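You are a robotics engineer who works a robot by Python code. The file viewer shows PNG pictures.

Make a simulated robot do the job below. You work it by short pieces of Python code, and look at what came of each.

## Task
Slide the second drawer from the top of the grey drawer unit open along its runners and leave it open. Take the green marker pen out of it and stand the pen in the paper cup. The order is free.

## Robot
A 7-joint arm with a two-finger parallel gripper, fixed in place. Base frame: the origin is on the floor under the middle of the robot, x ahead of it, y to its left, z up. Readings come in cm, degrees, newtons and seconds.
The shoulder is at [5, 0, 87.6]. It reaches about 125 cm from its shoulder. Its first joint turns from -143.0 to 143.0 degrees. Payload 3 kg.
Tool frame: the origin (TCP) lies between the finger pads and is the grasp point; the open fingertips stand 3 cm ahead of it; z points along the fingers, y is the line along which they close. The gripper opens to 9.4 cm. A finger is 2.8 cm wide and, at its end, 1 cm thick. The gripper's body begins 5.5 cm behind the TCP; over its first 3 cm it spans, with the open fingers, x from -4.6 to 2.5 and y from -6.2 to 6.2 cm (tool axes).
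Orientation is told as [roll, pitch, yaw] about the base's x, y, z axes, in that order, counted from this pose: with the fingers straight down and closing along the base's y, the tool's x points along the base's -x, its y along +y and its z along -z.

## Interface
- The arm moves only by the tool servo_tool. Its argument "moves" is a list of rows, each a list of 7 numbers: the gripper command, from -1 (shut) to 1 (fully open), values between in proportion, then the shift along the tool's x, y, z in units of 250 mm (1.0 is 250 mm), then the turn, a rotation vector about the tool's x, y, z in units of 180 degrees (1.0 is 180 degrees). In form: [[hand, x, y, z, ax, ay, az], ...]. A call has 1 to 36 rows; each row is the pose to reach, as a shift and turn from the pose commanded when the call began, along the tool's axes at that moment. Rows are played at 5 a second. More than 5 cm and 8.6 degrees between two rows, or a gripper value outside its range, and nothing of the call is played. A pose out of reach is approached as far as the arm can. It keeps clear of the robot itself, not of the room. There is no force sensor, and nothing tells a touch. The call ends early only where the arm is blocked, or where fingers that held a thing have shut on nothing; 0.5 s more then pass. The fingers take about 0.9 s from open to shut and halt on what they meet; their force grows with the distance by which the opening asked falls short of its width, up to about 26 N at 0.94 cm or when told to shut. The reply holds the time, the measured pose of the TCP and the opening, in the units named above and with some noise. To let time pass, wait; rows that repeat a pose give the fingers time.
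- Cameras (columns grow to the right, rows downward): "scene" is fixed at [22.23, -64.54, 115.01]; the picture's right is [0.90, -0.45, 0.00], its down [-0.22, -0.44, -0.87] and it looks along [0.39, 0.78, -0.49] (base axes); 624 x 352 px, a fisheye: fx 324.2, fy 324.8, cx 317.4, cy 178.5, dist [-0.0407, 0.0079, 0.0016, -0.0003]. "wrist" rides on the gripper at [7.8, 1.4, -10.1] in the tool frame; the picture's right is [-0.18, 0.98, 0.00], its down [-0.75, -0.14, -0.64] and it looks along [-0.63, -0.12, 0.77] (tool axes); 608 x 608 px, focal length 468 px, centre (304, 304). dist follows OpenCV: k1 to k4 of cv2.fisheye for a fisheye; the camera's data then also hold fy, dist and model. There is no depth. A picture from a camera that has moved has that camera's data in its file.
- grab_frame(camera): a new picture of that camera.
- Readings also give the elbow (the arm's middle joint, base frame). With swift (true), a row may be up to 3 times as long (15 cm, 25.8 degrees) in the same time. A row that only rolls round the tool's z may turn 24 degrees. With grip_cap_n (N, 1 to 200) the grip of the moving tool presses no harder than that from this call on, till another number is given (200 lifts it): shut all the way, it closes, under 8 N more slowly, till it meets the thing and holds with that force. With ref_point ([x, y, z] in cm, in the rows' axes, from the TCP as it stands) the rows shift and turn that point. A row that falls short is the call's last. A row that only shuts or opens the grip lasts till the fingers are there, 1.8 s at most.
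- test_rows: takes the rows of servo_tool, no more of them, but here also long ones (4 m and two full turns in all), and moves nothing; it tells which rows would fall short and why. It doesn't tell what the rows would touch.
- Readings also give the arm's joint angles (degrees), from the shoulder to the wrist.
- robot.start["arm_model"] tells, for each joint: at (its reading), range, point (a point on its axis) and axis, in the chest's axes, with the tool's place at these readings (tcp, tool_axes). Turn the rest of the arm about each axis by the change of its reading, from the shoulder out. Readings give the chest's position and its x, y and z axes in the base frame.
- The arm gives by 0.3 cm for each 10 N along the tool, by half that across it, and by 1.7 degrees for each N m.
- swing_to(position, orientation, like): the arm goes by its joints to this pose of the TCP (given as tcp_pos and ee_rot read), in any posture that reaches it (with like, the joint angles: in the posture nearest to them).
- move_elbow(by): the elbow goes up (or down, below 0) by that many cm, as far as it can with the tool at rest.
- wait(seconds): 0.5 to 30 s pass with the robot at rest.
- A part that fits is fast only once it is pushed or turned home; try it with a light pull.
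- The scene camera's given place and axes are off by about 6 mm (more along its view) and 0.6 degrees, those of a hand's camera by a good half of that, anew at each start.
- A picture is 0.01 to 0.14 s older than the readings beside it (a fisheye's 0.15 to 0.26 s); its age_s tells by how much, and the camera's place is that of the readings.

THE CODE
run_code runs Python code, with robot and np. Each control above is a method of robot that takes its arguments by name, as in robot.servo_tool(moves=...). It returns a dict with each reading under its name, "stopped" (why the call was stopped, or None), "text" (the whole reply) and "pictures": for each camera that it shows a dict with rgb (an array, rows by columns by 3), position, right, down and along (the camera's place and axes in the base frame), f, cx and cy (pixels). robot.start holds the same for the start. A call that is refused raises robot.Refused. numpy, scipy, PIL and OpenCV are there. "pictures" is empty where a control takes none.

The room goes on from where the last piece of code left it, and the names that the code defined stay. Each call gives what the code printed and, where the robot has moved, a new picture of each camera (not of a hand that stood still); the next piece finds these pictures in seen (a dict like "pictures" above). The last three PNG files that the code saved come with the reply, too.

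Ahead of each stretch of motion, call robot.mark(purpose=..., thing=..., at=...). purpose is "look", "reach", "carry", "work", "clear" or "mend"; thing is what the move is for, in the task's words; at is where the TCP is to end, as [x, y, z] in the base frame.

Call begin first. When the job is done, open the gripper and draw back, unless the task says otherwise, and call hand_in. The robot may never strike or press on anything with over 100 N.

Request:
begin()

```text
The code runs in /workdir/runs/start0.
time_s: 0.0
tcp_pos: [38.57, 39.24, 124.06]
ee_rot: [0.1, 0.1, 0.0]
gripper_width: 9.42
joint angles: [-48.3, 4.2, -0.7, 17.6, 1.5, 32.3, 48.8]
elbow: [20.82, 19.11, 152.14]
chest position: [0.01, 0.01, 96.12]
chest axes: [[1.0, 0.0004, 0.0], [-0.0004, 1.0, -0.0001], [0.0, 0.0001, 1.0]]
at 0 s; pictures: scene, wrist
```

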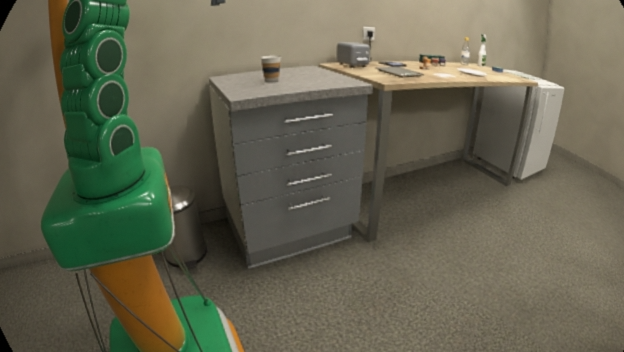

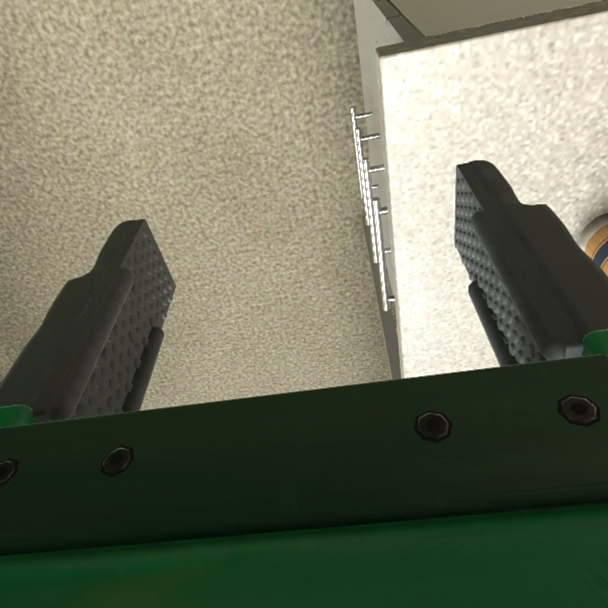

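```python
import cv2, json
from PIL import Image
s=robot.start
print(s.keys())
for k,v in s.items():
    if k!='pictures': print(k,v)
for c,p in s['pictures'].items():
    print(c,{k:v for k,v in p.items() if k!='rgb'})
im=s['pictures']['scene']['rgb']
Image.fromarray(im[30:290,180:420]).resize((1200,1300),Image.BICUBIC).save('a.png')
im=s['pictures']['wrist']['rgb']
Image.fromarray(im[0:400,300:608]).resize((924,1200),Image.BICUBIC).save('b.png')
```

```text
dict_keys(['stopped', 'text', 'time_s', 'tcp_pos', 'ee_rot', 'gripper_width', 'joint angles', 'elbow', 'chest position', 'chest axes', 'pictures', 'arm_model'])
stopped None
text time_s: 0.0
tcp_pos: [38.57, 39.24, 124.06]
ee_rot: [0.1, 0.1, 0.0]
gripper_width: 9.42
joint angles: [-48.3, 4.2, -0.7, 17.6, 1.5, 32.3, 48.8]
elbow: [20.82, 19.11, 152.14]
chest position: [0.01, 0.01, 96.12]
chest axes: [[1.0, 0.0004, 0.0], [-0.0004, 1.0, -0.0001], [0.0, 0.0001, 1.0]]
time_s 0.0
tcp_pos [38.57, 39.24, 124.06]
ee_rot [0.1, 0.1, 0.0]
gripper_width 9.42
joint angles [-48.3, 4.2, -0.7, 17.6, 1.5, 32.3, 48.8]
elbow [20.82, 19.11, 152.14]
chest position [0.01, 0.01, 96.12]
chest axes [[1.0, 0.0004, 0.0], [-0.0004, 1.0, -0.0001], [0.0, 0.0001, 1.0]]
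arm_model {'at': [-48.29, 4.22, -0.74, 17.62, 1.46, 32.29, 48.77], 'range': [[-141.0, 141.0], [-24.0, 37.0], [-36.0, 36.0], [-17.0, 37.0], [-164.0, 164.0], [-39.0, 39.0], [-172.0, 172.0]], 'point': [[5.0, -0.01, -8.48], [6.19, 1.34, 16.28], [8.5, 4.08, 32.24], [20.89, 19.07, 56.16], [26.24, 25.18, 57.14], [38.51, 39.18, 47.54], [38.51, 39.19, 41.54]], 'axis': [[0.0, 0.0001, -1.0], [-2.2395, 1.9961, 0.0], [1.2984, 1.4568, -0.438], [-3.0002, 2.6436, -0.1014], [0.6541, 0.7469, 0.1195], [-2.2569, 1.9765, -0.0002], [0.0001, 0.0, -1.0]], 'slides': [False, False, False, False, False, False, False], 'tcp': [38.51, 39.19, 28.04], 'tool_axes': [[-1.0, -0.0003, -0.0001], [-0.0003, 1.0, 0.0], [0.0001, 0.0, -1.0]]}
scene {'position': array([ 22.23, -64.54, 115.01]), 'right': array([ 0.8953, -0.4454,  0.    ]), 'down': array([-0.2174, -0.437 , -0.8728]), 'along': array([ 0.3887,  0.7815, -0.4881]), 'f': 324.2, 'cx': 317.4, 'cy': 178.5, 'fy': 324.8, 'dist': array([-0.0407,  0.0079,  0.0016, -0.0003]), 'model': 'fisheye', 'age_s': 0.228}
wrist {'position': array([ 30.64,  40.63, 134.13]), 'right': array([ 0.1825,  0.9832, -0.001 ]), 'down': array([ 0.7544, -0.1394,  0.6414]), 'along': array([ 0.6305, -0.1178, -0.7672]), 'f': 468.4, 'cx': 304.0, 'cy': 304.0, 'age_s': 0.025}
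at 0 s; pictures: a.png, b.png
```

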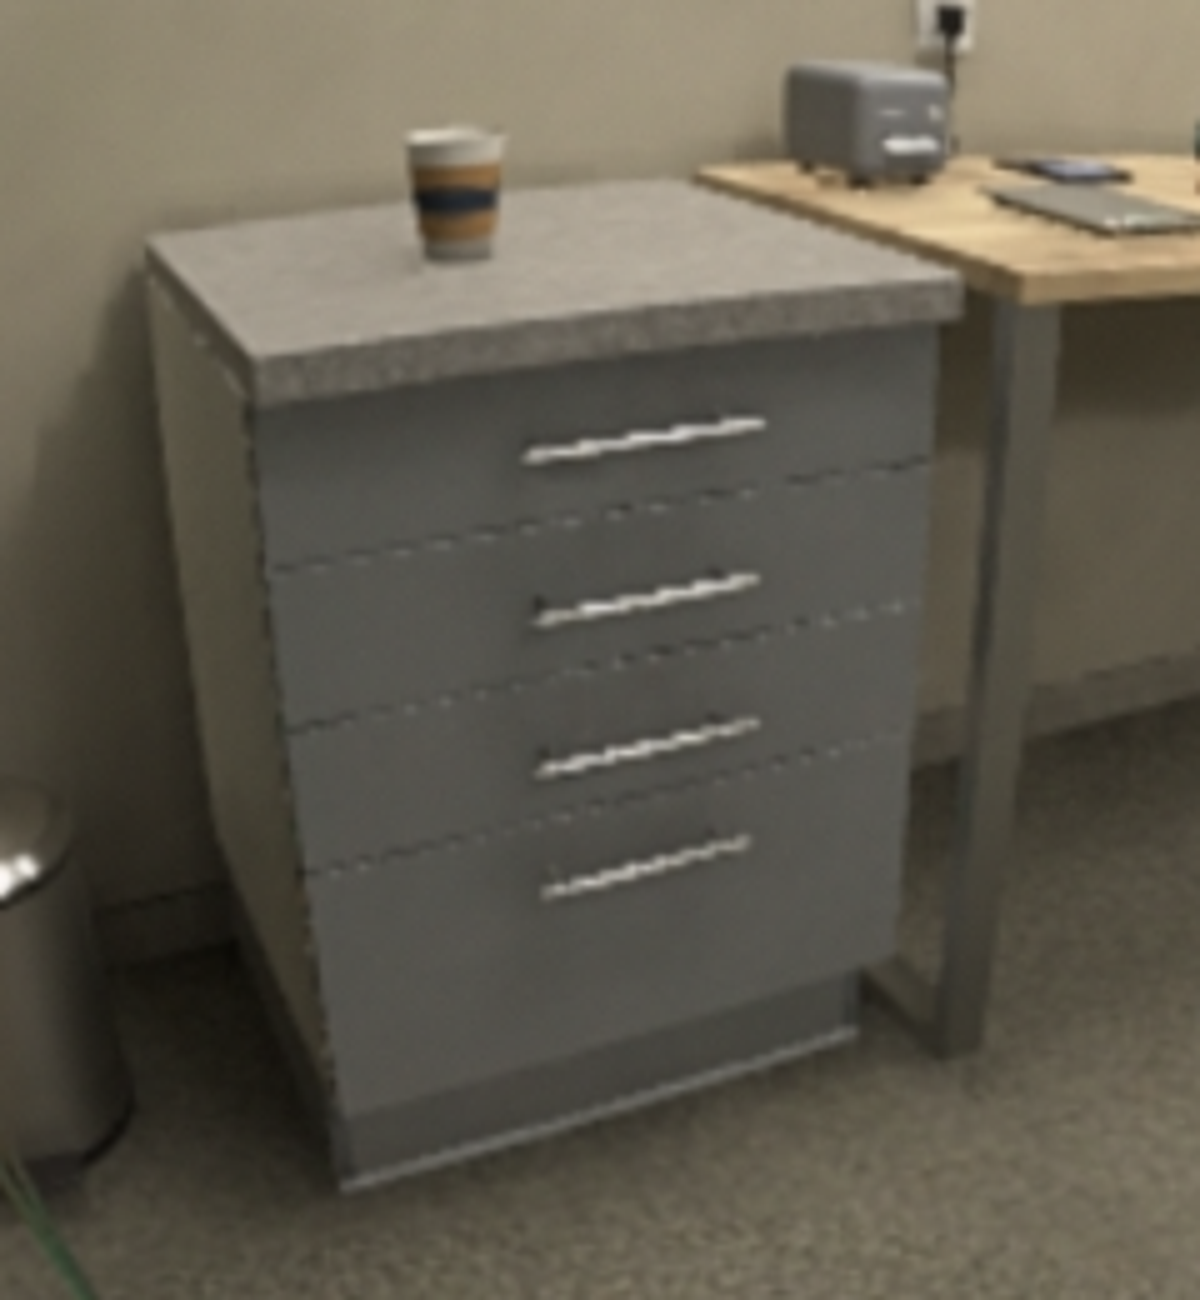

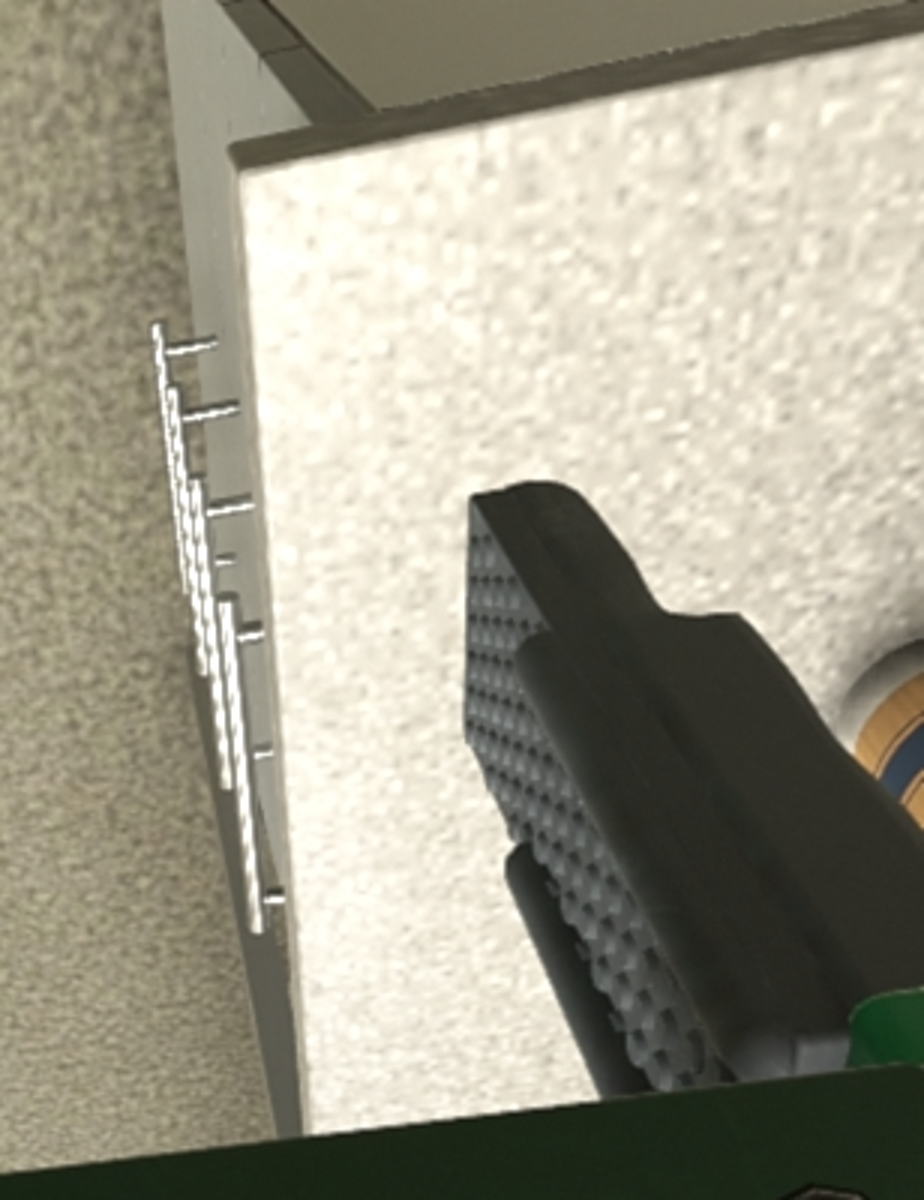

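```python
from scipy.spatial.transform import Rotation as Rot, Slerp
np.set_printoptions(precision=2,suppress=True,linewidth=150)
def ray(p,u,v):
    if p.get('model')=='fisheye':
        K=np.array([[p['f'],0,p['cx']],[0,p['fy'],p['cy']],[0,0,1.]])
        x,y=cv2.fisheye.undistortPoints(np.array([[[u,v]]],float),K,np.array(p['dist'],float))[0,0]
    else:
        x,y=(u-p['cx'])/p['f'],(v-p['cy'])/p['f']
    d=x*np.array(p['right'])+y*np.array(p['down'])+np.array(p['along'])
    return np.array(p['position'],float),d/np.linalg.norm(d)
def proj(p,P):
    P=np.atleast_2d(np.array(P,float))-p['position']
    c=np.c_[P@p['right'],P@p['down'],P@p['along']]
    xy=c[:,:2]/c[:,2:]
    if p.get('model')=='fisheye':
        K=np.array([[p['f'],0,p['cx']],[0,p['fy'],p['cy']],[0,0,1.]])
        return cv2.fisheye.distortPoints(xy[None],K,np.array(p['dist'],float))[0]
    return xy*p['f']+[p['cx'],p['cy']]
def tri(*rays):
    A=np.zeros((3,3));b=np.zeros(3)
    for o,d in rays:
        M=np.eye(3)-np.outer(d,d);A+=M;b+=M@o
    X=np.linalg.solve(A,b)
    return X,[round(float(np.linalg.norm(np.cross(X-o,d))),2) for o,d in rays]
def hit(r,ax,val):
    o,d=r;return o+d*(val-o[ax])/d[ax]
S0=s['pictures']['scene'];W0=s['pictures']['wrist']
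sa=lambda x,y:ray(S0,180+(x+.5)/5-.5,30+(y+.5)/5-.5)
wb=lambda x,y:ray(W0,300+(x+.5)/3-.5,(y+.5)/3-.5)
print('top corner',tri(sa(257,360),wb(240,172)))
print('top corner low',tri(sa(257,405),wb(229,145)))
for n,(a,b) in {'h1L':((524,458),(225,600)),'h1R':((765,423),(257,932)),'h2L':((535,620),(196,480)),'h2R':((760,578),(226,788)),'h3L':((538,772),(172,390)),'h3R':((757,721),(203,675)),'h4L':((542,893),(156,325))}.items():
    print(n,tri(sa(*a),wb(*b)))
print('floor',hit(sa(343,1190),2,0),hit(sa(857,1033),2,0))
```

```text
top corner (array([42.63, 45.62, 85.51]), [0.45, 0.45])
top corner low (array([42.44, 45.68, 82.21]), [0.36, 0.36])
h1L (array([62.54, 44.62, 75.01]), [0.07, 0.07])
h1R (array([83.33, 44.62, 74.75]), [0.05, 0.05])
h2L (array([62.7 , 44.61, 61.38]), [0.25, 0.25])
h2R (array([83.03, 44.48, 61.18]), [0.07, 0.07])
h3L (array([62.48, 44.52, 47.76]), [0.04, 0.04])
h3R (array([82.93, 44.44, 47.58]), [0.16, 0.16])
h4L (array([62.28, 44.49, 35.76]), [0.03, 0.03])
floor [41.84 53.04 -0.  ] [101.27  52.26  -0.  ]
at 0 s; pictures: none, as the robot has not moved
```

```python
for n,a in {'FL':(257,360),'FR':(962,276),'BL':(148,238),'BR':(690,180),'cupfront':(458,262),'cupL':(424,253),'cupR':(493,251)}.items():
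    print(n,hit(sa(*a),2,85.5))
for z,a in [(35.7,(217,342)),(47.7,(239,408)),(61.3,(252,505))]:
    print('post',hit(wb(*a),2,z))
for a in [(268,572),(928,460),(288,733),(917,603),(305,875),(907,733)]:
    print(hit(sa(*a),1,48.3))
fr=[robot.grab_frame(camera='scene')['pictures']['scene']['rgb'].astype(float) for i in range(8)]
avg=np.mean(fr,0)
Image.fromarray(avg[45:95,245:300].astype(np.uint8)).resize((1100,1000),Image.BICUBIC).save('a.png')
Image.fromarray(avg.astype(np.uint8)).resize((1872,1056),Image.BICUBIC).save('b.png')
AM=s['arm_model']
CH=np.array(s['chest position']);CA=np.array(s['chest axes']).T
def fk(q,full=False):
    R=np.eye(3);t=np.zeros(3);pts=[]
    for i in range(7):
        a=np.array(AM['axis'][i]);p=np.array(AM['point'][i])
        pts.append(CH+CA@(R@p+t))
        Ri=Rot.from_rotvec(a*np.radians(q[i]-AM['at'][i])).as_matrix()
        t=R@(p-Ri@p)+t;R=R@Ri
    P=CH+CA@(R@np.array(AM['tcp'])+t);T=CA@R@np.array(AM['tool_axes']).T
    return (P,T,np.array(pts)) if full else (P,T)
print(fk(s['joint angles'],True))
```

```text
FL [43.15 45.96 85.5 ]
FR [102.36  44.83  85.5 ]
BL [ 43.36 102.79  85.5 ]
BR [103.45  98.5   85.5 ]
cupfront [66.01 68.72 85.5 ]
cupL [64.68 74.39 85.5 ]
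cupR [70.28 71.5  85.5 ]
post [64.2  48.44 35.7 ]
post [64.31 48.46 47.7 ]
post [64.44 47.5  61.3 ]
[42.79 48.3  68.31]
[102.27  48.3   67.73]
[42.8  48.3  54.43]
[102.02  48.3   53.68]
[42.54 48.3  40.99]
[101.91  48.3   39.94]
(array([ 38.5 ,  39.25, 124.25]), array([[-1., -0., -0.],
       [-0.,  1.,  0.],
       [ 0.,  0., -1.]]), array([[  5.01,   0.  ,  87.64],
       [  6.2 ,   1.35, 112.4 ],
       [  8.5 ,   4.08, 128.36],
       [ 20.89,  19.04, 152.3 ],
       [ 26.24,  25.15, 153.3 ],
       [ 38.5 ,  39.18, 143.75],
       [ 38.5 ,  39.21, 137.75]]))
at 0 s; pictures: a.png, b.png
```

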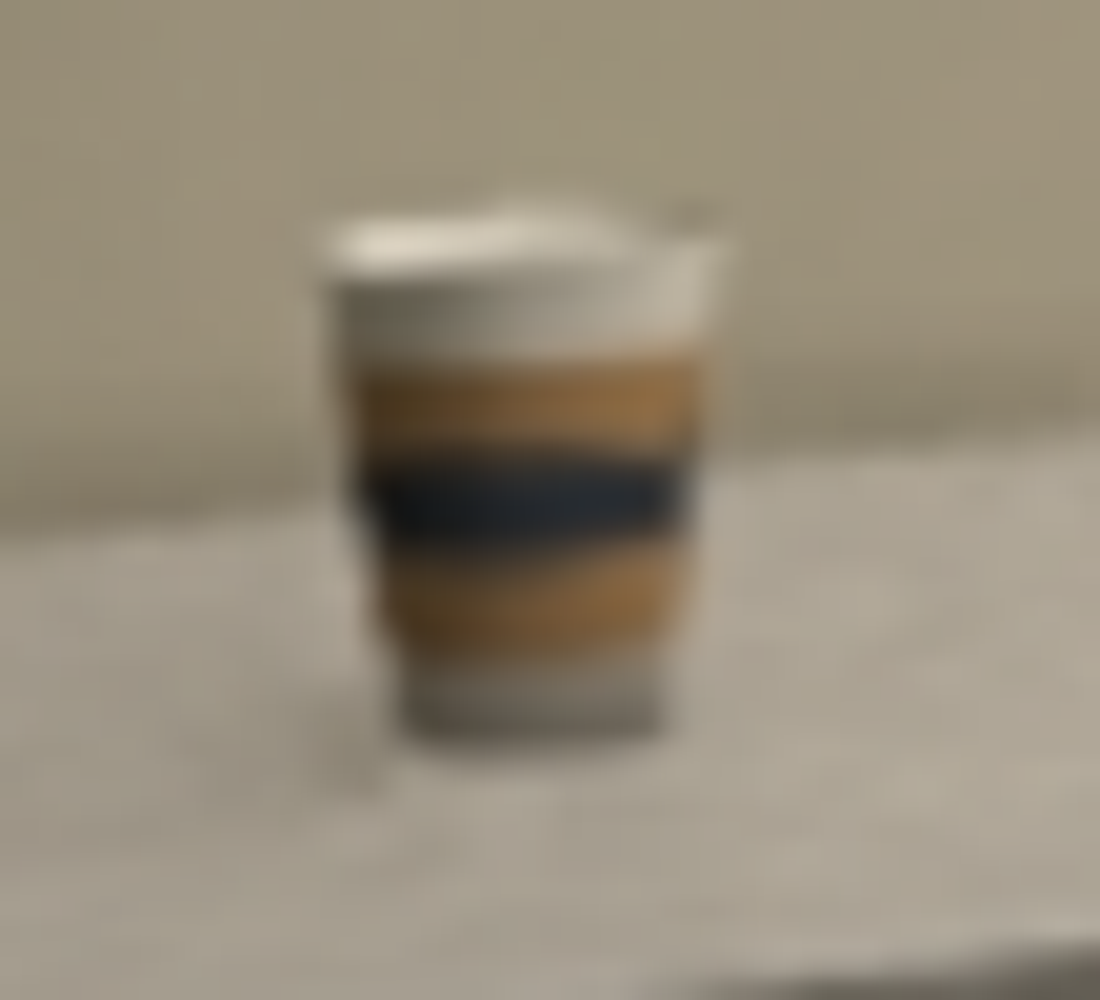

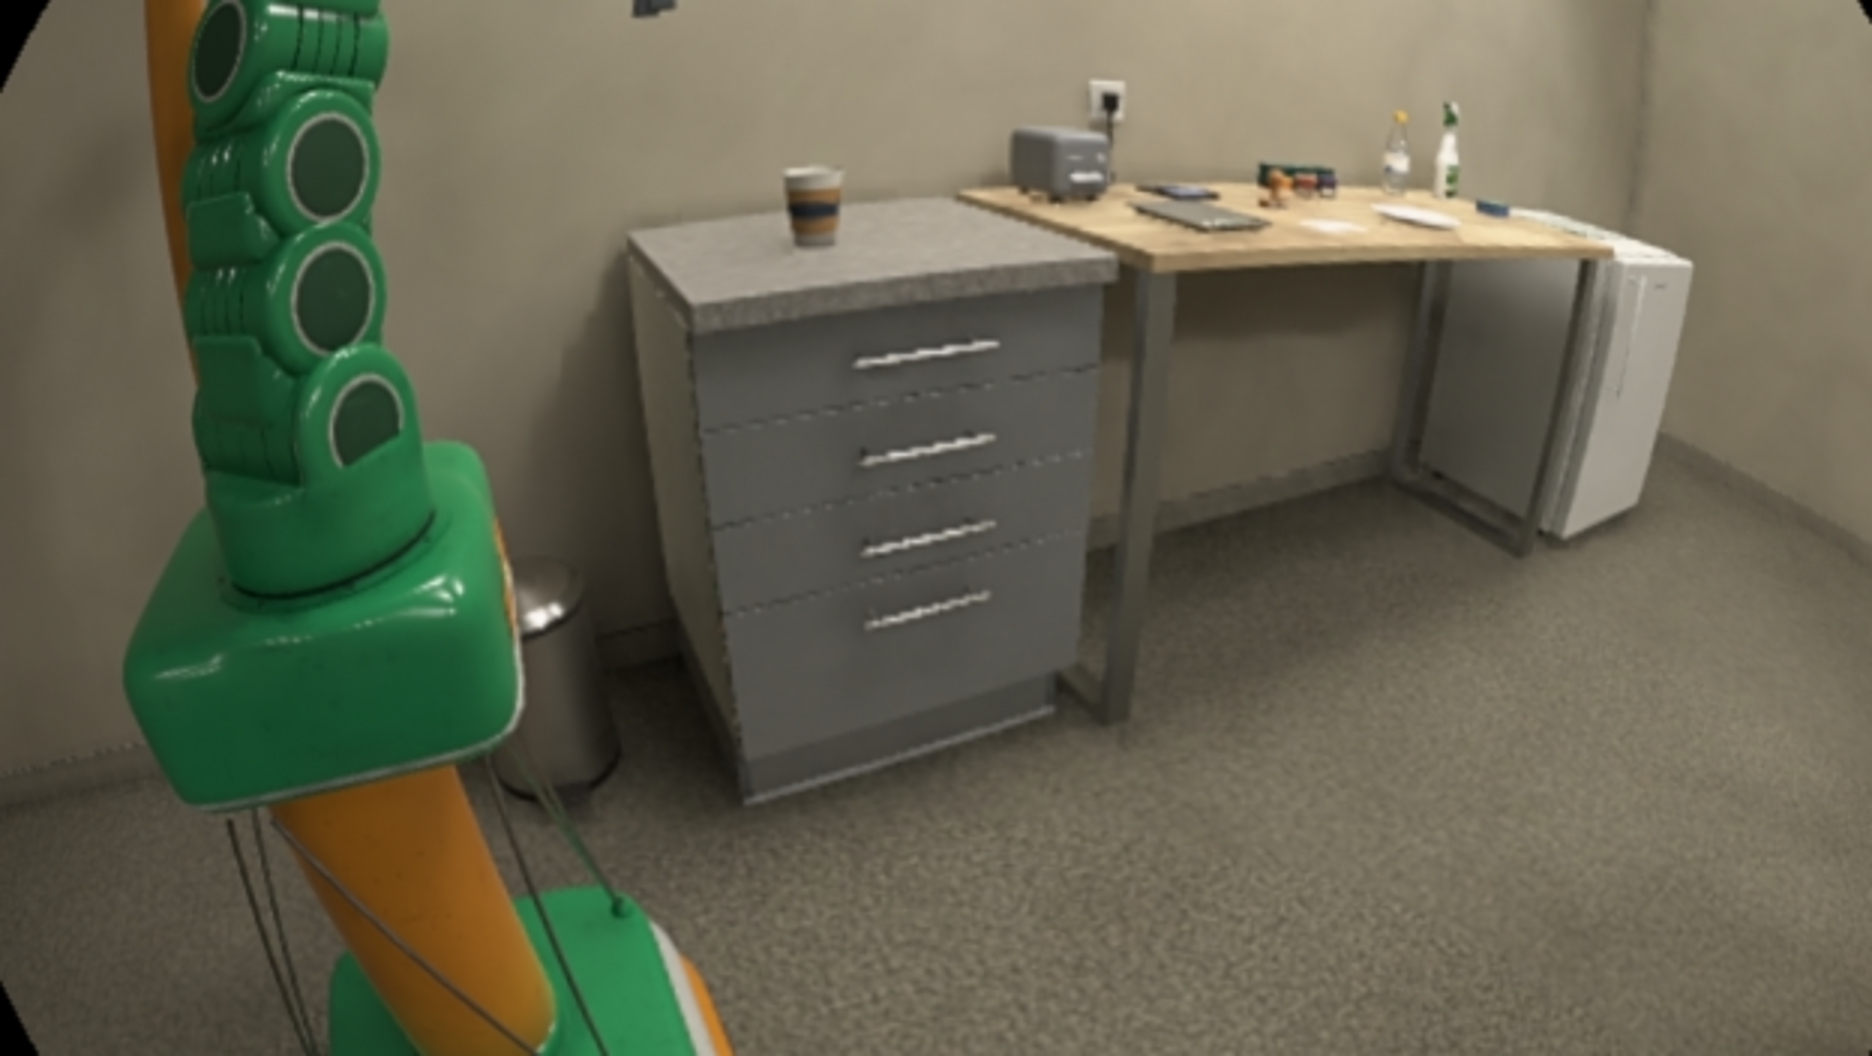

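```python
R0=np.diag([-1.,1,-1])
def ori(r,p,y): return Rot.from_euler('xyz',[r,p,y],degrees=True).as_matrix()@R0
def rpy(R): return Rot.from_matrix(R@R0.T).as_euler('xyz',degrees=True)
cur=[np.array([38.55,39.22,124.08]),ori(0.03,0.03,0)]
def torows(poses,base=None):
    P0,Rb=base or cur
    out=[]
    for g,P,R in poses:
        out.append([float(g)]+list(map(float,Rb.T@(P-P0)/25))+list(map(float,Rot.from_matrix(Rb.T@R).as_rotvec()/np.pi)))
    return out
def test(poses):
    try:
        r=robot.test_rows(moves=torows([(1,np.array(P,float),R) for P,R in poses]));return r['text']
    except robot.Refused as e: return 'REF '+str(e)
for roll in (50,60,75,90):
    R=ori(roll,0,0);z=R[:,2];H=np.array([72.8,44.5,61.3])
    print(roll,test([((60,22,100),ori(roll/2,0,0)),(H-14*z,R),(H-z,R),(H-z-[0,20,0],R),(H-z-[0,38,0],R)]))
```

```text
50 every row is in reach
60 every row is in reach
75 every row is in reach
90 every row is in reach
at 0 s; pictures: scene, wrist
```

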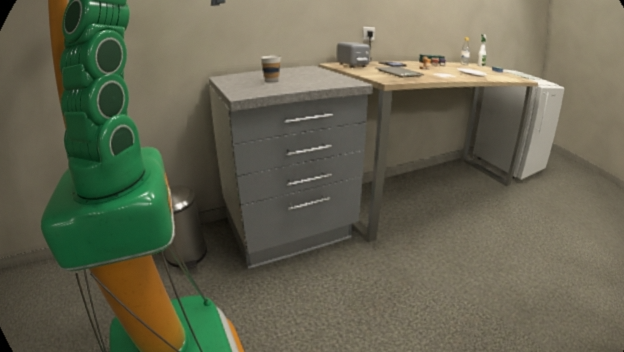

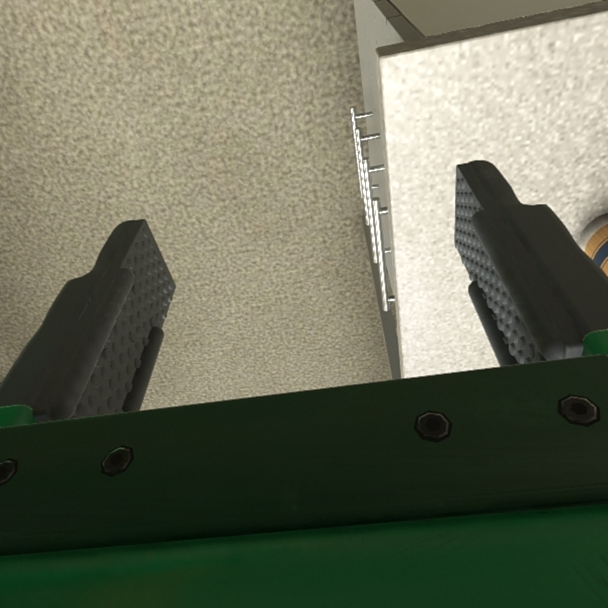

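```python
from math import comb
G=lambda w: 2*w/9.4-1
grip=[1.0]
def bez(pts,t):
    n=len(pts)-1
    return sum(comb(n,i)*np.outer((1-t)**(n-i)*t**i,np.array(p,float)) for i,p in enumerate(pts))
def curve(ctrl,R1,g1=None,v=4.0,w=7.0,start=None,g0=None,rspan=(0,1),gspan=(0,1),ramp=(3,3),Rmid=None):
    P0,Ra=start or cur
    g0=grip[0] if g0 is None else g0
    g1=g0 if g1 is None else g1
    t=np.linspace(0,1,600);P=bez([P0]+list(ctrl),t)
    L=np.r_[0,np.cumsum(np.linalg.norm(np.diff(P,axis=0),axis=1))];u=L/L[-1] if L[-1]>1e-6 else t
    a=np.clip((u-rspan[0])/(rspan[1]-rspan[0]),0,1);a=0.5*a+0.5*(3*a*a-2*a**3)
    keys=[Ra]+list(Rmid or [])+[R1]
    sl=Slerp(np.linspace(0,1,len(keys)),Rot.from_matrix(keys));Rs=sl(np.clip(a,0,1))
    da=np.degrees((Rs[:-1].inv()*Rs[1:]).magnitude())
    c=np.r_[0,np.cumsum(np.maximum(np.diff(L)/v,da/w)+1e-9)]
    n=1
    while True:
        i=np.arange(n);sp=np.minimum(1,np.minimum((i+1)/(ramp[0]+1),(n-i)/(ramp[1]+1)))
        if sp.sum()>=c[-1]:break
        n+=1
    cs=np.cumsum(sp)/sp.sum()*c[-1];ts=np.interp(cs,c,t)
    out=[]
    for tt in ts:
        uu=np.interp(tt,t,u);gg=g0+(g1-g0)*np.clip((uu-gspan[0])/(gspan[1]-gspan[0]),0,1)
        out.append((gg,bez([P0]+list(ctrl),np.array([tt]))[0],sl(np.clip(np.interp(tt,t,a),0,1)).as_matrix()))
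    return out
def play(poses,**kw):
    assert len(poses)<=36,len(poses)
    r=robot.servo_tool(moves=torows(poses),**kw)
    print(r['text'])
    g,P,R=poses[-1]
    if r['stopped']:
        print('STOPPED',r['stopped']);cur[0]=np.array(r['tcp_pos']);cur[1]=ori(*r['ee_rot'])
    else:
        cur[0]=P.copy();cur[1]=R.copy()
    grip[0]=g
    print('aim',P,rpy(R))
    return r
def check(poses):
    return robot.test_rows(moves=torows(poses))['text']
H=np.array([72.8,44.55,61.3]);Rh=ori(65,0,0);zh=Rh[:,2]
pre=H-10*zh
ps=curve([(52,22,112),pre-20*zh,pre],Rh,G(4.0),v=4.5,rspan=(0,.85),gspan=(.4,.8))
print(len(ps),check(ps))
print(np.array([p[1] for p in ps])[::3])
robot.mark(purpose='reach',thing='handle of the second drawer from the top',at=list(map(float,H-zh)))
r=play(ps)
```

```text
20 every row is in reach
[[ 39.16  38.46 123.52]
 [ 44.69  32.63 117.47]
 [ 51.99  27.33 107.54]
 [ 58.98  24.45  96.44]
 [ 65.45  24.15  84.69]
 [ 70.82  27.66  72.97]
 [ 72.78  34.49  66.03]]
time_s: 4.8
tcp_pos: [72.73, 35.49, 65.54]
ee_rot: [64.9, 0.0, -0.1]
gripper_width: 4.03
joint angles: [-40.2, 29.5, 24.3, 13.2, 67.1, 24.8, -50.2]
elbow: [57.1, 10.77, 97.69]
joints allow a turn about the tool's z of: [230.0, -130.0]
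chest position: [0.02, 0.01, 96.12]
chest axes: [[1.0, 0.0004, -0.0001], [-0.0004, 1.0, -0.0001], [0.0001, 0.0001, 1.0]]
aim [72.8  35.49 65.53] [65.  0.  0.]
at 5 s; pictures: scene, wrist
```

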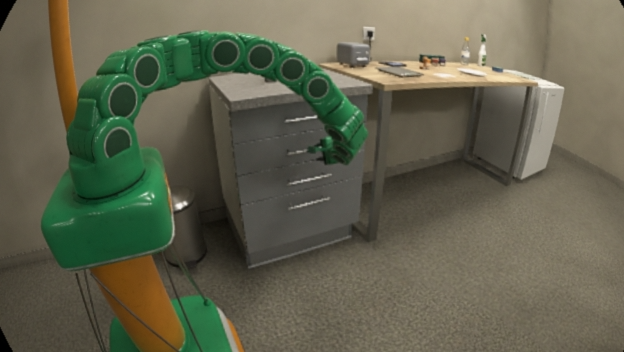

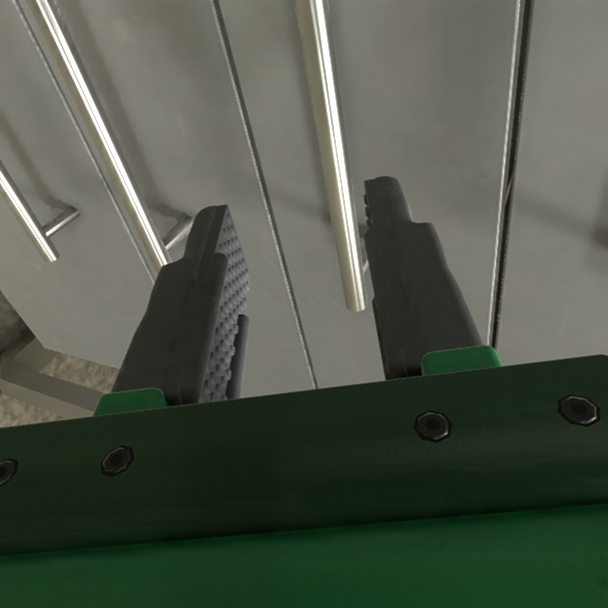

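```python
W1=seen['wrist'];S1=seen['scene']
def show(p,pts=(),box=None,k=2,name='a.png',lines=(),img=None):
    im=p['rgb'] if img is None else img
    x0,y0,x1,y1=box or (0,0,im.shape[1],im.shape[0])
    I=cv2.resize(np.ascontiguousarray(im[y0:y1,x0:x1]),None,fx=k,fy=k,interpolation=cv2.INTER_CUBIC)
    f=lambda q:(int(round((q[0]-x0+.5)*k-.5)),int(round((q[1]-y0+.5)*k-.5)))
    if len(pts):
        for q in proj(p,pts): cv2.circle(I,f(q),3,(255,0,0),-1)
    for l in lines:
        q=proj(p,l)
        for a,b in zip(q[:-1],q[1:]): cv2.line(I,f(a),f(b),(255,0,255),1)
    Image.fromarray(I).save(name)
pts=[(x,44.55,z) for x in np.linspace(62.6,83,7) for z in (61.3,47.7,35.7)]
show(W1,pts)
print(W1['position'])
print(tri(ray(W1,356,308),wb(226,788),sa(760,578)))
print(tri(ray(W1,356,308),wb(226,788)))
print(hit(ray(W1,356,308),1,44.55),hit(ray(W1,312,0),1,44.55),hit(ray(W1,53,259),1,44.55))
```

```text
[64.98 27.1  70.96]
(array([82.6 , 44.58, 61.74]), [0.72, 0.13, 0.64])
(array([81.87, 44.48, 62.48]), [0.13, 0.13])
[81.79 44.55 62.41] [67.37 44.55 62.56] [81.68 44.55 37.33]
at 5 s; pictures: a.png
```

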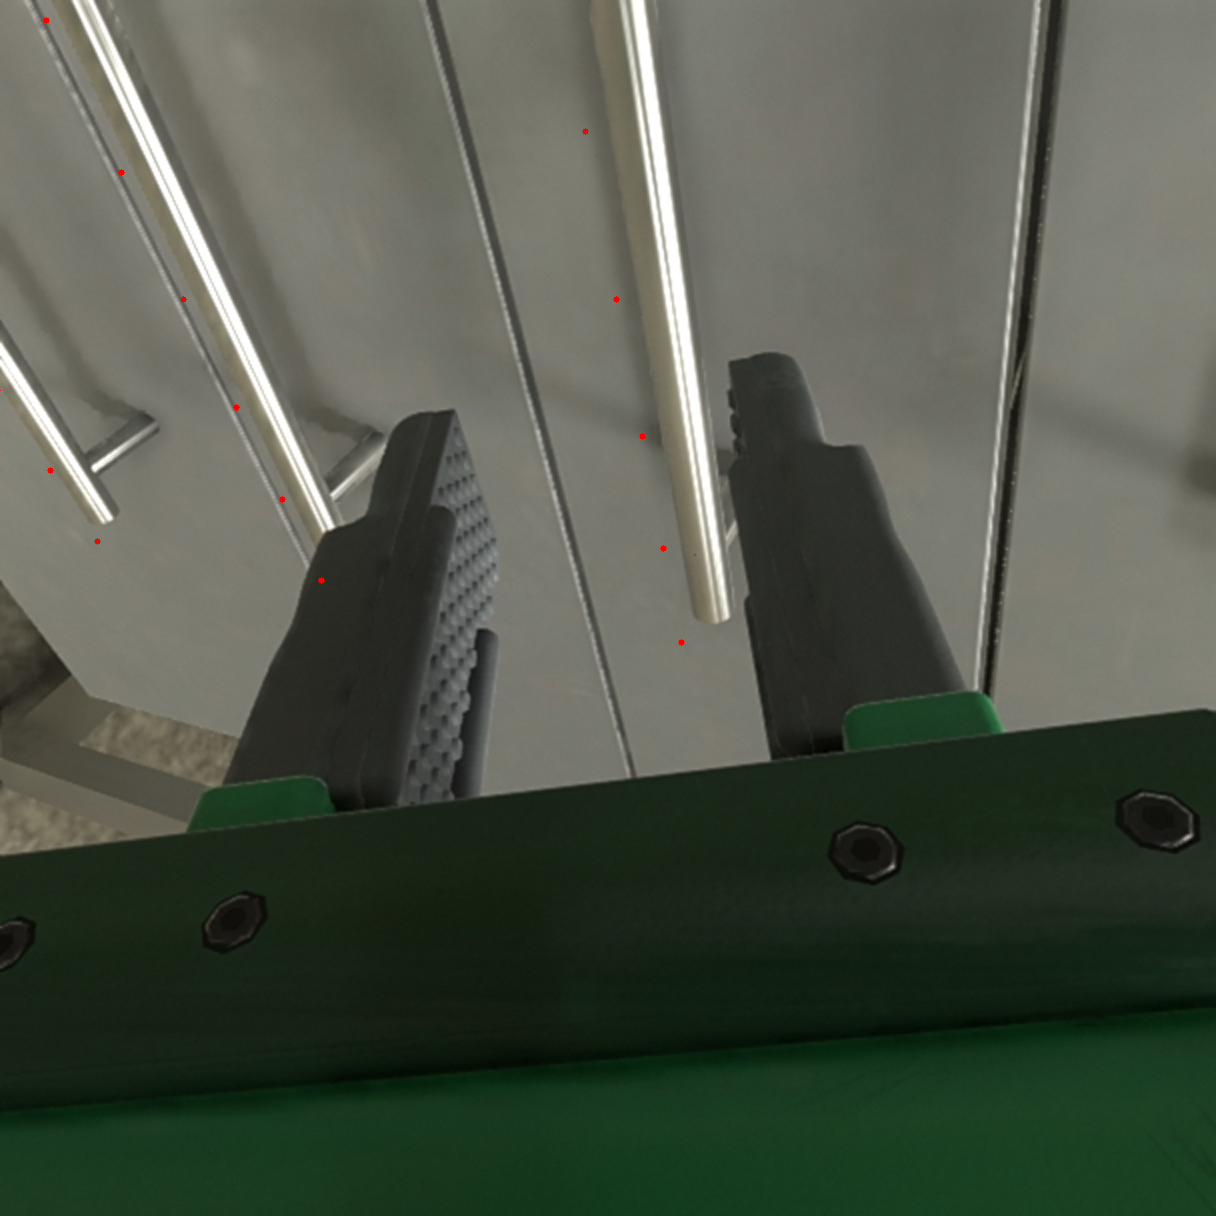

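```python
def intool(p,r):
    P=np.array(r['tcp_pos']);R=ori(*r['ee_rot'])
    q=dict(p);q['position']=R.T@(p['position']-P)
    for k in('right','down','along'):q[k]=R.T@p[k]
    return q
T0=intool(W0,s);T1=intool(W1,r)
print(T0['position'],T1['position'])
for T,uv in((T0,(457,165)),(T0,(145,220)),(T1,(364.5,180)),(T1,(227,205))):
    print(hit(ray(T,*uv),2,3.0))
a=hit(ray(W1,39,236),1,44.5);print(a,hit(ray(W1,75,211),2,a[2]))
# bar width
for (u1,v1),(u2,v2) in [((295,5),(328,0)),((345,300),(365,297))]:
    o,d1=ray(W1,u1,v1);o,d2=ray(W1,u2,v2)
    a1=np.arctan2(d1[2],d1[1]);a2=np.arctan2(d2[2],d2[1]);m=(a1+a2)/2
    D=(44.5-o[1])/np.cos(m);print('dia',D*(a2-a1),'z',o[2]+D*np.sin(m))
print('gaps',hit(ray(W1,262,190),1,48.2),hit(ray(W1,510,190),1,48.2),hit(ray(W1,92,150),1,48.2))
```

```text
[  7.95   1.41 -10.05] [ 7.74  1.34 -9.91]
[1.57 4.72 3.  ]
[ 1.5  -4.94  3.  ]
[1.47 1.94 3.  ]
[ 1.44 -2.27  3.  ]
[79.51 44.5  37.53] [79.53 48.15 37.53]
dia 1.1595045400302697 z 62.55029344640227
dia 1.07359632196771 z 62.46509188203178
gaps [76.94 48.2  55.73] [76.36 48.2  69.27] [74.5  48.2  42.86]
at 5 s; pictures: none, as the robot has not moved
```

```python
H=np.array([72.1,44.5,62.6]);gp=H-1.1*zh
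ps=curve([gp-4*zh,gp],Rh,v=2.5,ramp=(1,3))
robot.mark(purpose='reach',thing='handle of the second drawer from the top',at=list(map(float,gp)))
r=play(ps)
W2=robot.grab_frame(camera='wrist')['pictures']['wrist']
show(W2,[(x,44.5,62.5) for x in np.linspace(62,82,21)])
```

```text
time_s: 6.5
tcp_pos: [72.1, 43.65, 63.1]
ee_rot: [64.9, 0.0, -0.1]
gripper_width: 4.03
joint angles: [-42.9, 30.9, 20.5, 12.4, 76.4, 23.6, -48.8]
elbow: [56.67, 17.07, 95.17]
joints allow a turn about the tool's z of: [220.0, -140.0]
chest position: [0.02, 0.01, 96.12]
chest axes: [[1.0, 0.0004, -0.0001], [-0.0004, 1.0, -0.0001], [0.0001, 0.0001, 1.0]]
aim [72.1  43.5  63.06] [65.  0.  0.]
at 6 s; pictures: scene, wrist, a.png
```

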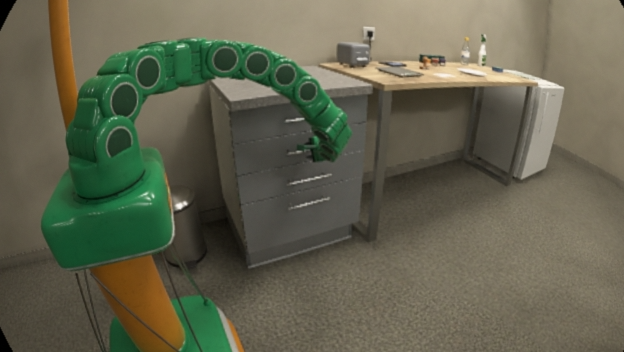

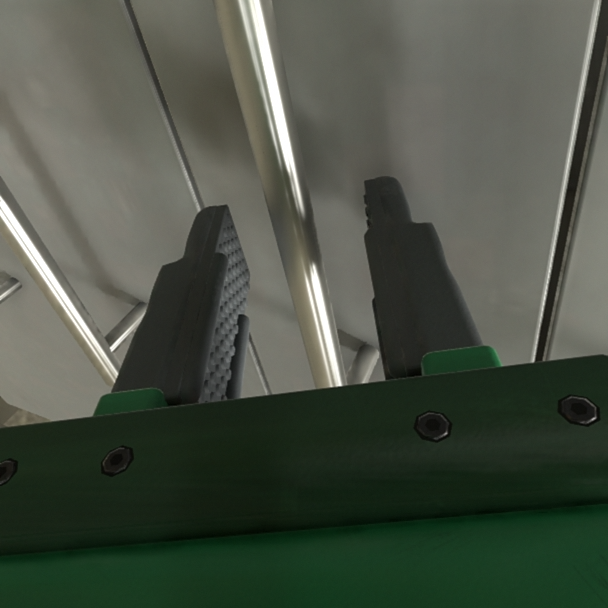

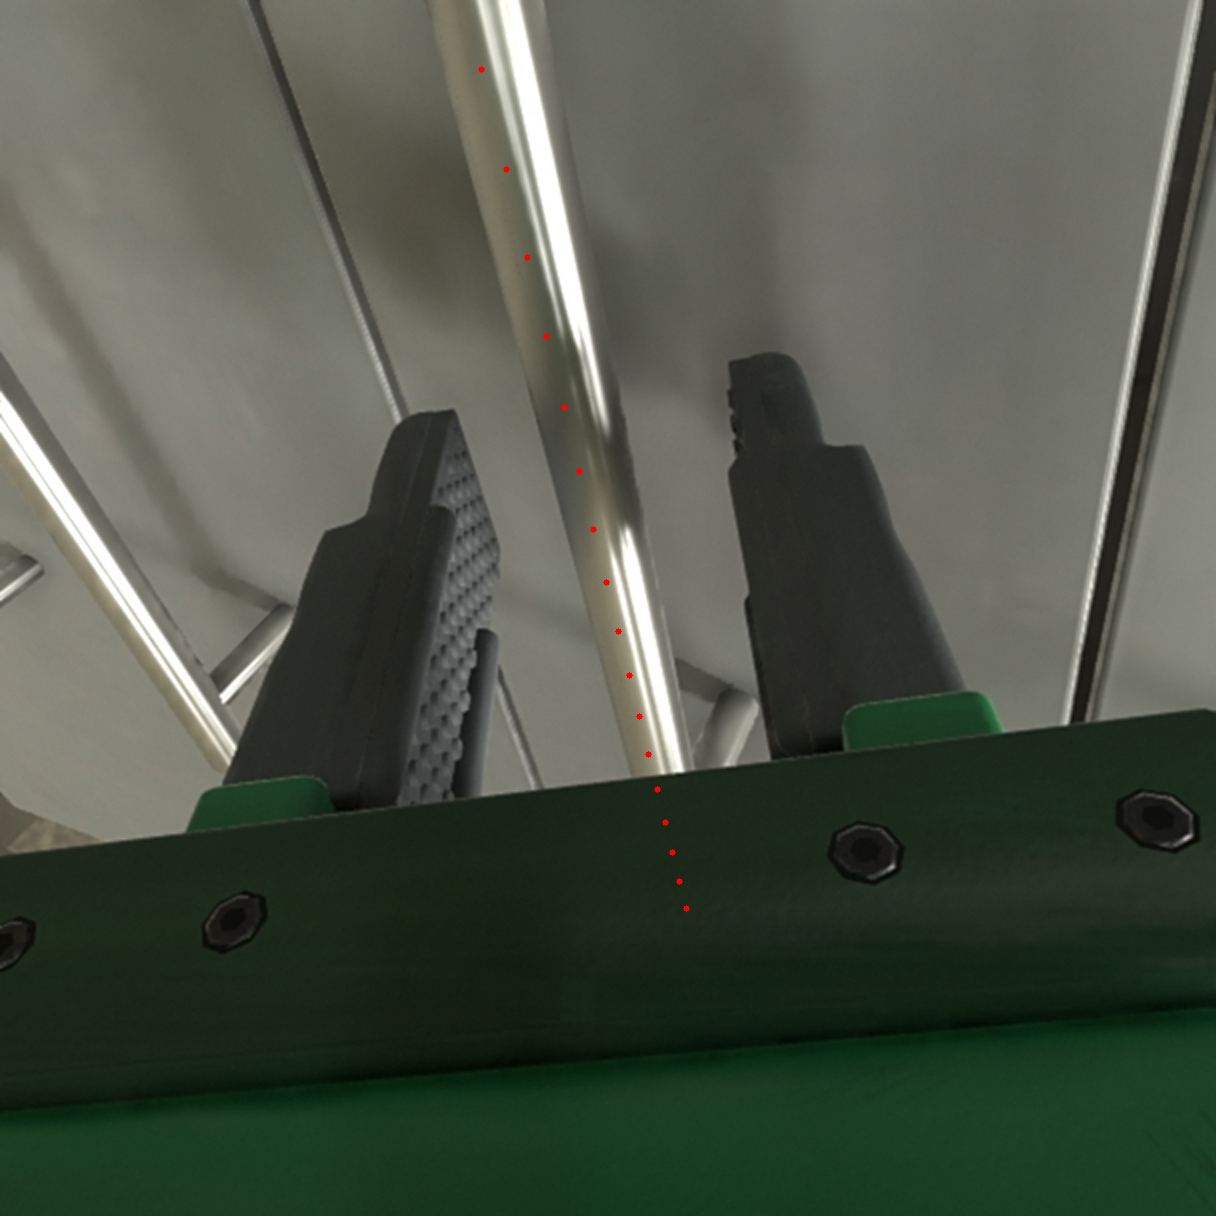

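```python
o,d1=ray(W2,215,0);o,d2=ray(W2,271.5,0)
a1=np.arctan2(d1[2],d1[1]);a2=np.arctan2(d2[2],d2[1]);m=(a1+a2)/2;D=1.16/(a2-a1);yb=o[1]+D*np.cos(m);print(yb,o[2]+D*np.sin(m))
assert abs(yb-44.5)<0.9
end=gp-[0,30,0]
ps=[(-1,cur[0].copy(),Rh)]+curve([end],Rh,-1,g0=-1,v=2.2,ramp=(5,5))
robot.mark(purpose='work',thing='second drawer from the top',at=list(map(float,end)))
r=play(ps)
S=robot.grab_frame(camera='scene')['pictures']['scene']
show(S,box=(200,60,440,260),k=5)
```

```text
45.01845172878466 62.43405187891999
time_s: 11.4
tcp_pos: [72.06, 13.67, 63.06]
ee_rot: [64.7, 0.2, 0.3]
gripper_width: 1.19
joint angles: [-29.2, 31.3, 28.5, 11.2, 55.3, 30.2, -54.2]
elbow: [56.75, -4.61, 95.62]
joints allow a turn about the tool's z of: [230.0, -120.0]
chest position: [0.02, 0.01, 96.12]
chest axes: [[1.0, 0.0004, -0.0002], [-0.0004, 1.0, -0.0001], [0.0002, 0.0001, 1.0]]
aim [72.1  13.5  63.06] [65.  0.  0.]
at 11 s; pictures: scene, wrist, a.png
```

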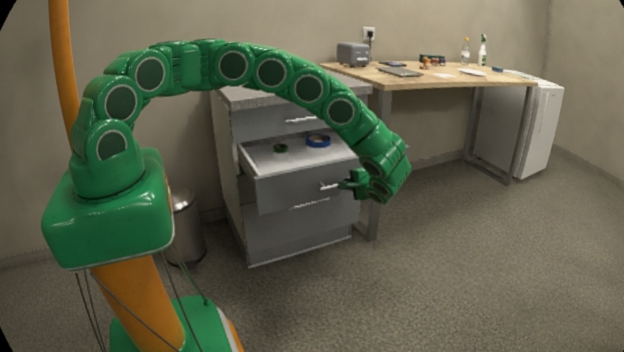

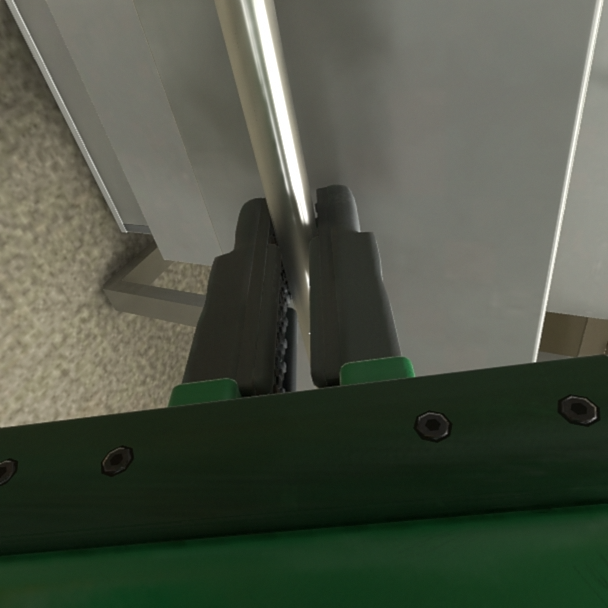

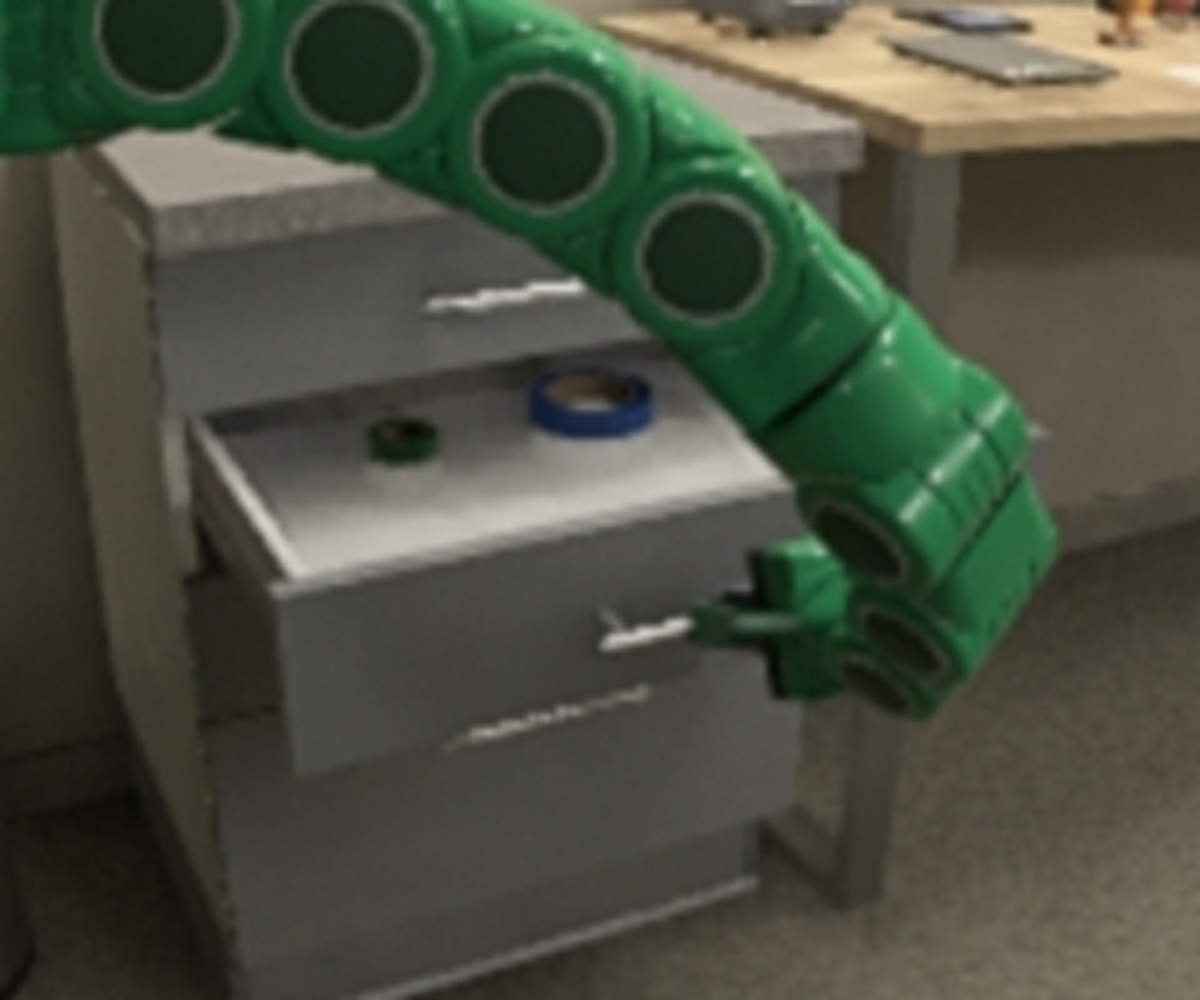

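```python
def avgframe(cam,n=8):
    fr=[robot.grab_frame(camera=cam)['pictures'][cam] for i in range(n)]
    p=dict(fr[-1]);p['rgb']=np.mean([f['rgb'].astype(float) for f in fr],0).astype(np.uint8)
    for k in('position','right','down','along'):p[k]=np.mean([f[k] for f in fr],0)
    return p
S2=avgframe('scene')
show(S2,box=(225,115,375,225),k=9,img=(255*(S2['rgb']/255.)**0.8).astype(np.uint8))
sc=lambda x,y:ray(S0,200+(x+.5)/5-.5,60+(y+.5)/5-.5)
print('front TL',hit(sc(275,595),1,18.3),'BL',hit(sc(298,775),1,18.3))
for z in(56,58,60):
    print(z,'green',hit(sc(402,455),2,z),'blue',hit(sc(590,420),2,z),'edge',hit(sc(550,532),2,z),'back',hit(sc(400,405),2,z))
print('side top',hit(sc(195,420),0,45.5),hit(sc(290,575),0,45.5),'side bottom',hit(sc(195,510),0,45.5),hit(sc(275,660),0,45.5))
```

```text
front TL [42.51 18.3  68.45] BL [42.67 18.3  55.25]
56 green [65.63 60.06 56.  ] blue [84.06 59.56 56.  ] edge [70.99 40.51 56.  ] back [69.55 71.11 56.  ]
58 green [64.16 55.84 58.  ] blue [81.96 55.35 58.  ] edge [69.33 36.95 58.  ] back [67.94 66.51 58.  ]
60 green [62.69 51.62 60.  ] blue [79.87 51.14 60.  ] edge [67.68 33.39 60.  ] back [66.34 61.91 60.  ]
side top [45.5  51.22 66.81] [45.5  25.82 65.42] side bottom [45.5  55.5  57.11] [45.5  32.65 55.2 ]
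at 11 s; pictures: a.png
```

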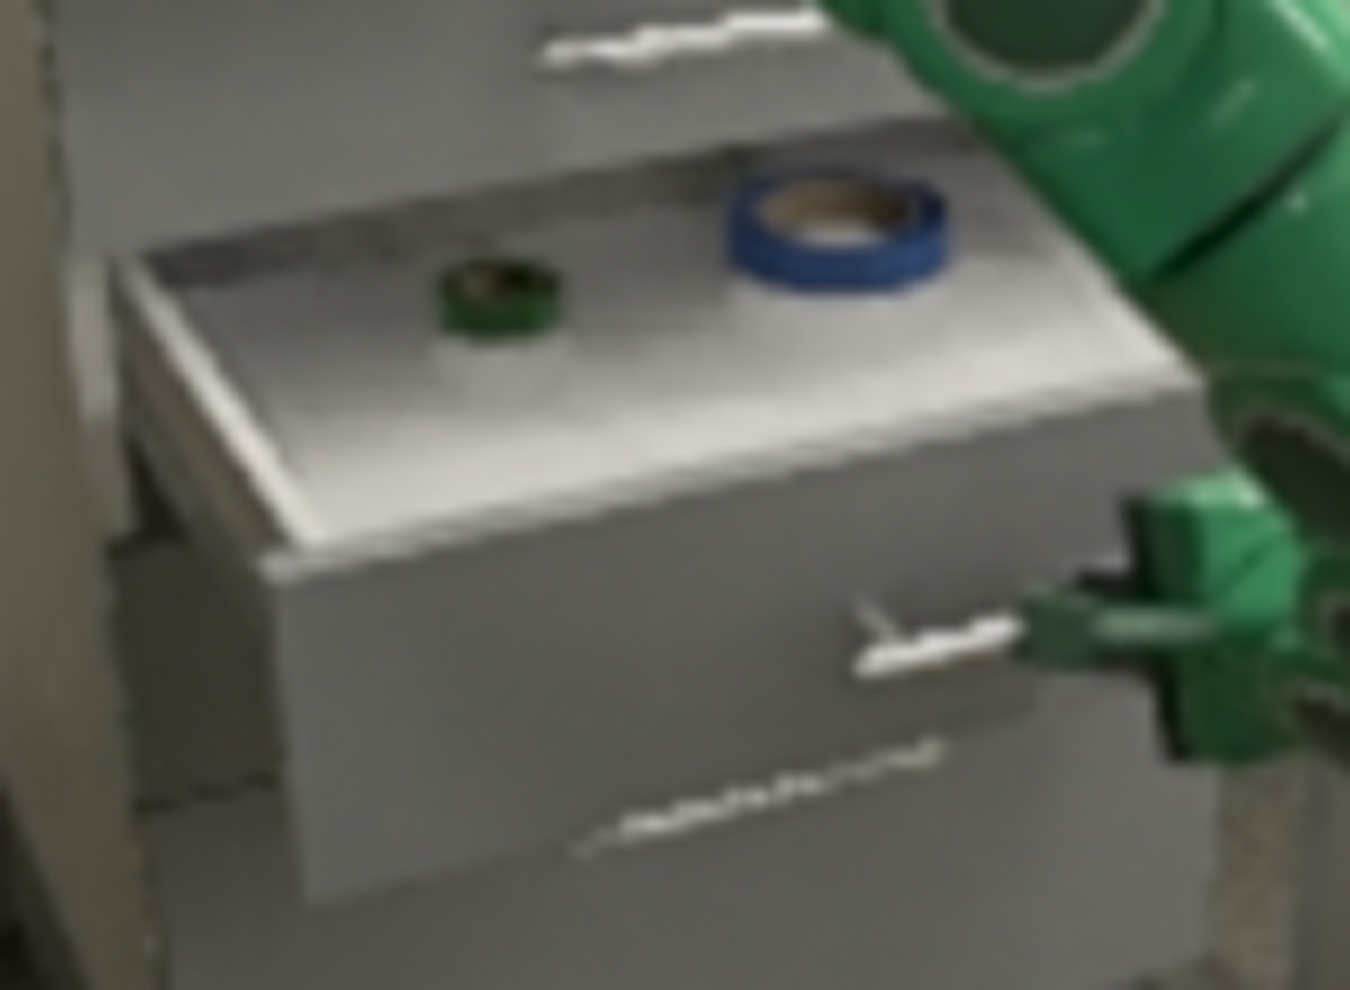

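```python
TC={k:(T0[k]+T1[k])/2 for k in('position','right','down','along')}
def wcam(P,R):
    return dict(position=np.array(P)+R@TC['position'],right=R@TC['right'],down=R@TC['down'],along=R@TC['along'],f=468.4,cx=304.,cy=304.)
mask=np.ones((608,608),np.uint8)
for poly in ([(0,425),(608,350),(608,608),(0,608)],[(95,410),(160,265),(195,207),(228,203),(250,280),(245,400)],[(363,178),(398,176),(432,222),(500,365),(385,380)]):
    cv2.fillPoly(mask,[np.array(poly)],0)
gx,gy=np.meshgrid(np.linspace(48,96,25),np.linspace(17,33,9));FP=np.c_[gx.ravel(),gy.ravel(),np.full(gx.size,59.)]
def cover(P,R):
    c=wcam(P,R);uv=proj(c,FP).astype(int);ok=(uv>=0).all(1)&(uv<608).all(1)
    ok[ok]=mask[uv[ok,1],uv[ok,0]]>0
    o=c['position'];yy=FP[:,1]+(o[1]-FP[:,1])*(69.2-59)/(o[2]-59)
    return (ok&(yy>15.3)).mean()
for z in(80,85,90):
  for yaw in(0,20,45,70,90):
    best=max((cover((x,y,z),ori(0,p,yaw)),x,y,p) for x in range(52,78,3) for y in range(12,32,3) for p in(0,10))
    print(z,yaw,best)
```

```text
80 0 (np.float64(0.5244444444444445), 64, 30, 0)
80 20 (np.float64(0.5466666666666666), 64, 18, 0)
80 45 (np.float64(0.6666666666666666), 52, 27, 0)
80 70 (np.float64(0.7333333333333333), 61, 21, 0)
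80 90 (np.float64(0.7422222222222222), 70, 21, 10)
85 0 (np.float64(0.64), 58, 27, 0)
85 20 (np.float64(0.6533333333333333), 55, 18, 0)
85 45 (np.float64(0.7288888888888889), 52, 30, 0)
85 70 (np.float64(0.7955555555555556), 61, 21, 0)
85 90 (np.float64(0.8488888888888889), 70, 21, 10)
90 0 (np.float64(0.8222222222222222), 52, 30, 0)
90 20 (np.float64(0.7822222222222223), 55, 18, 0)
90 45 (np.float64(0.7777777777777778), 52, 30, 0)
90 70 (np.float64(0.8488888888888889), 58, 21, 0)
90 90 (np.float64(0.9155555555555556), 67, 24, 10)
at 11 s; pictures: none, as the robot has not moved
```

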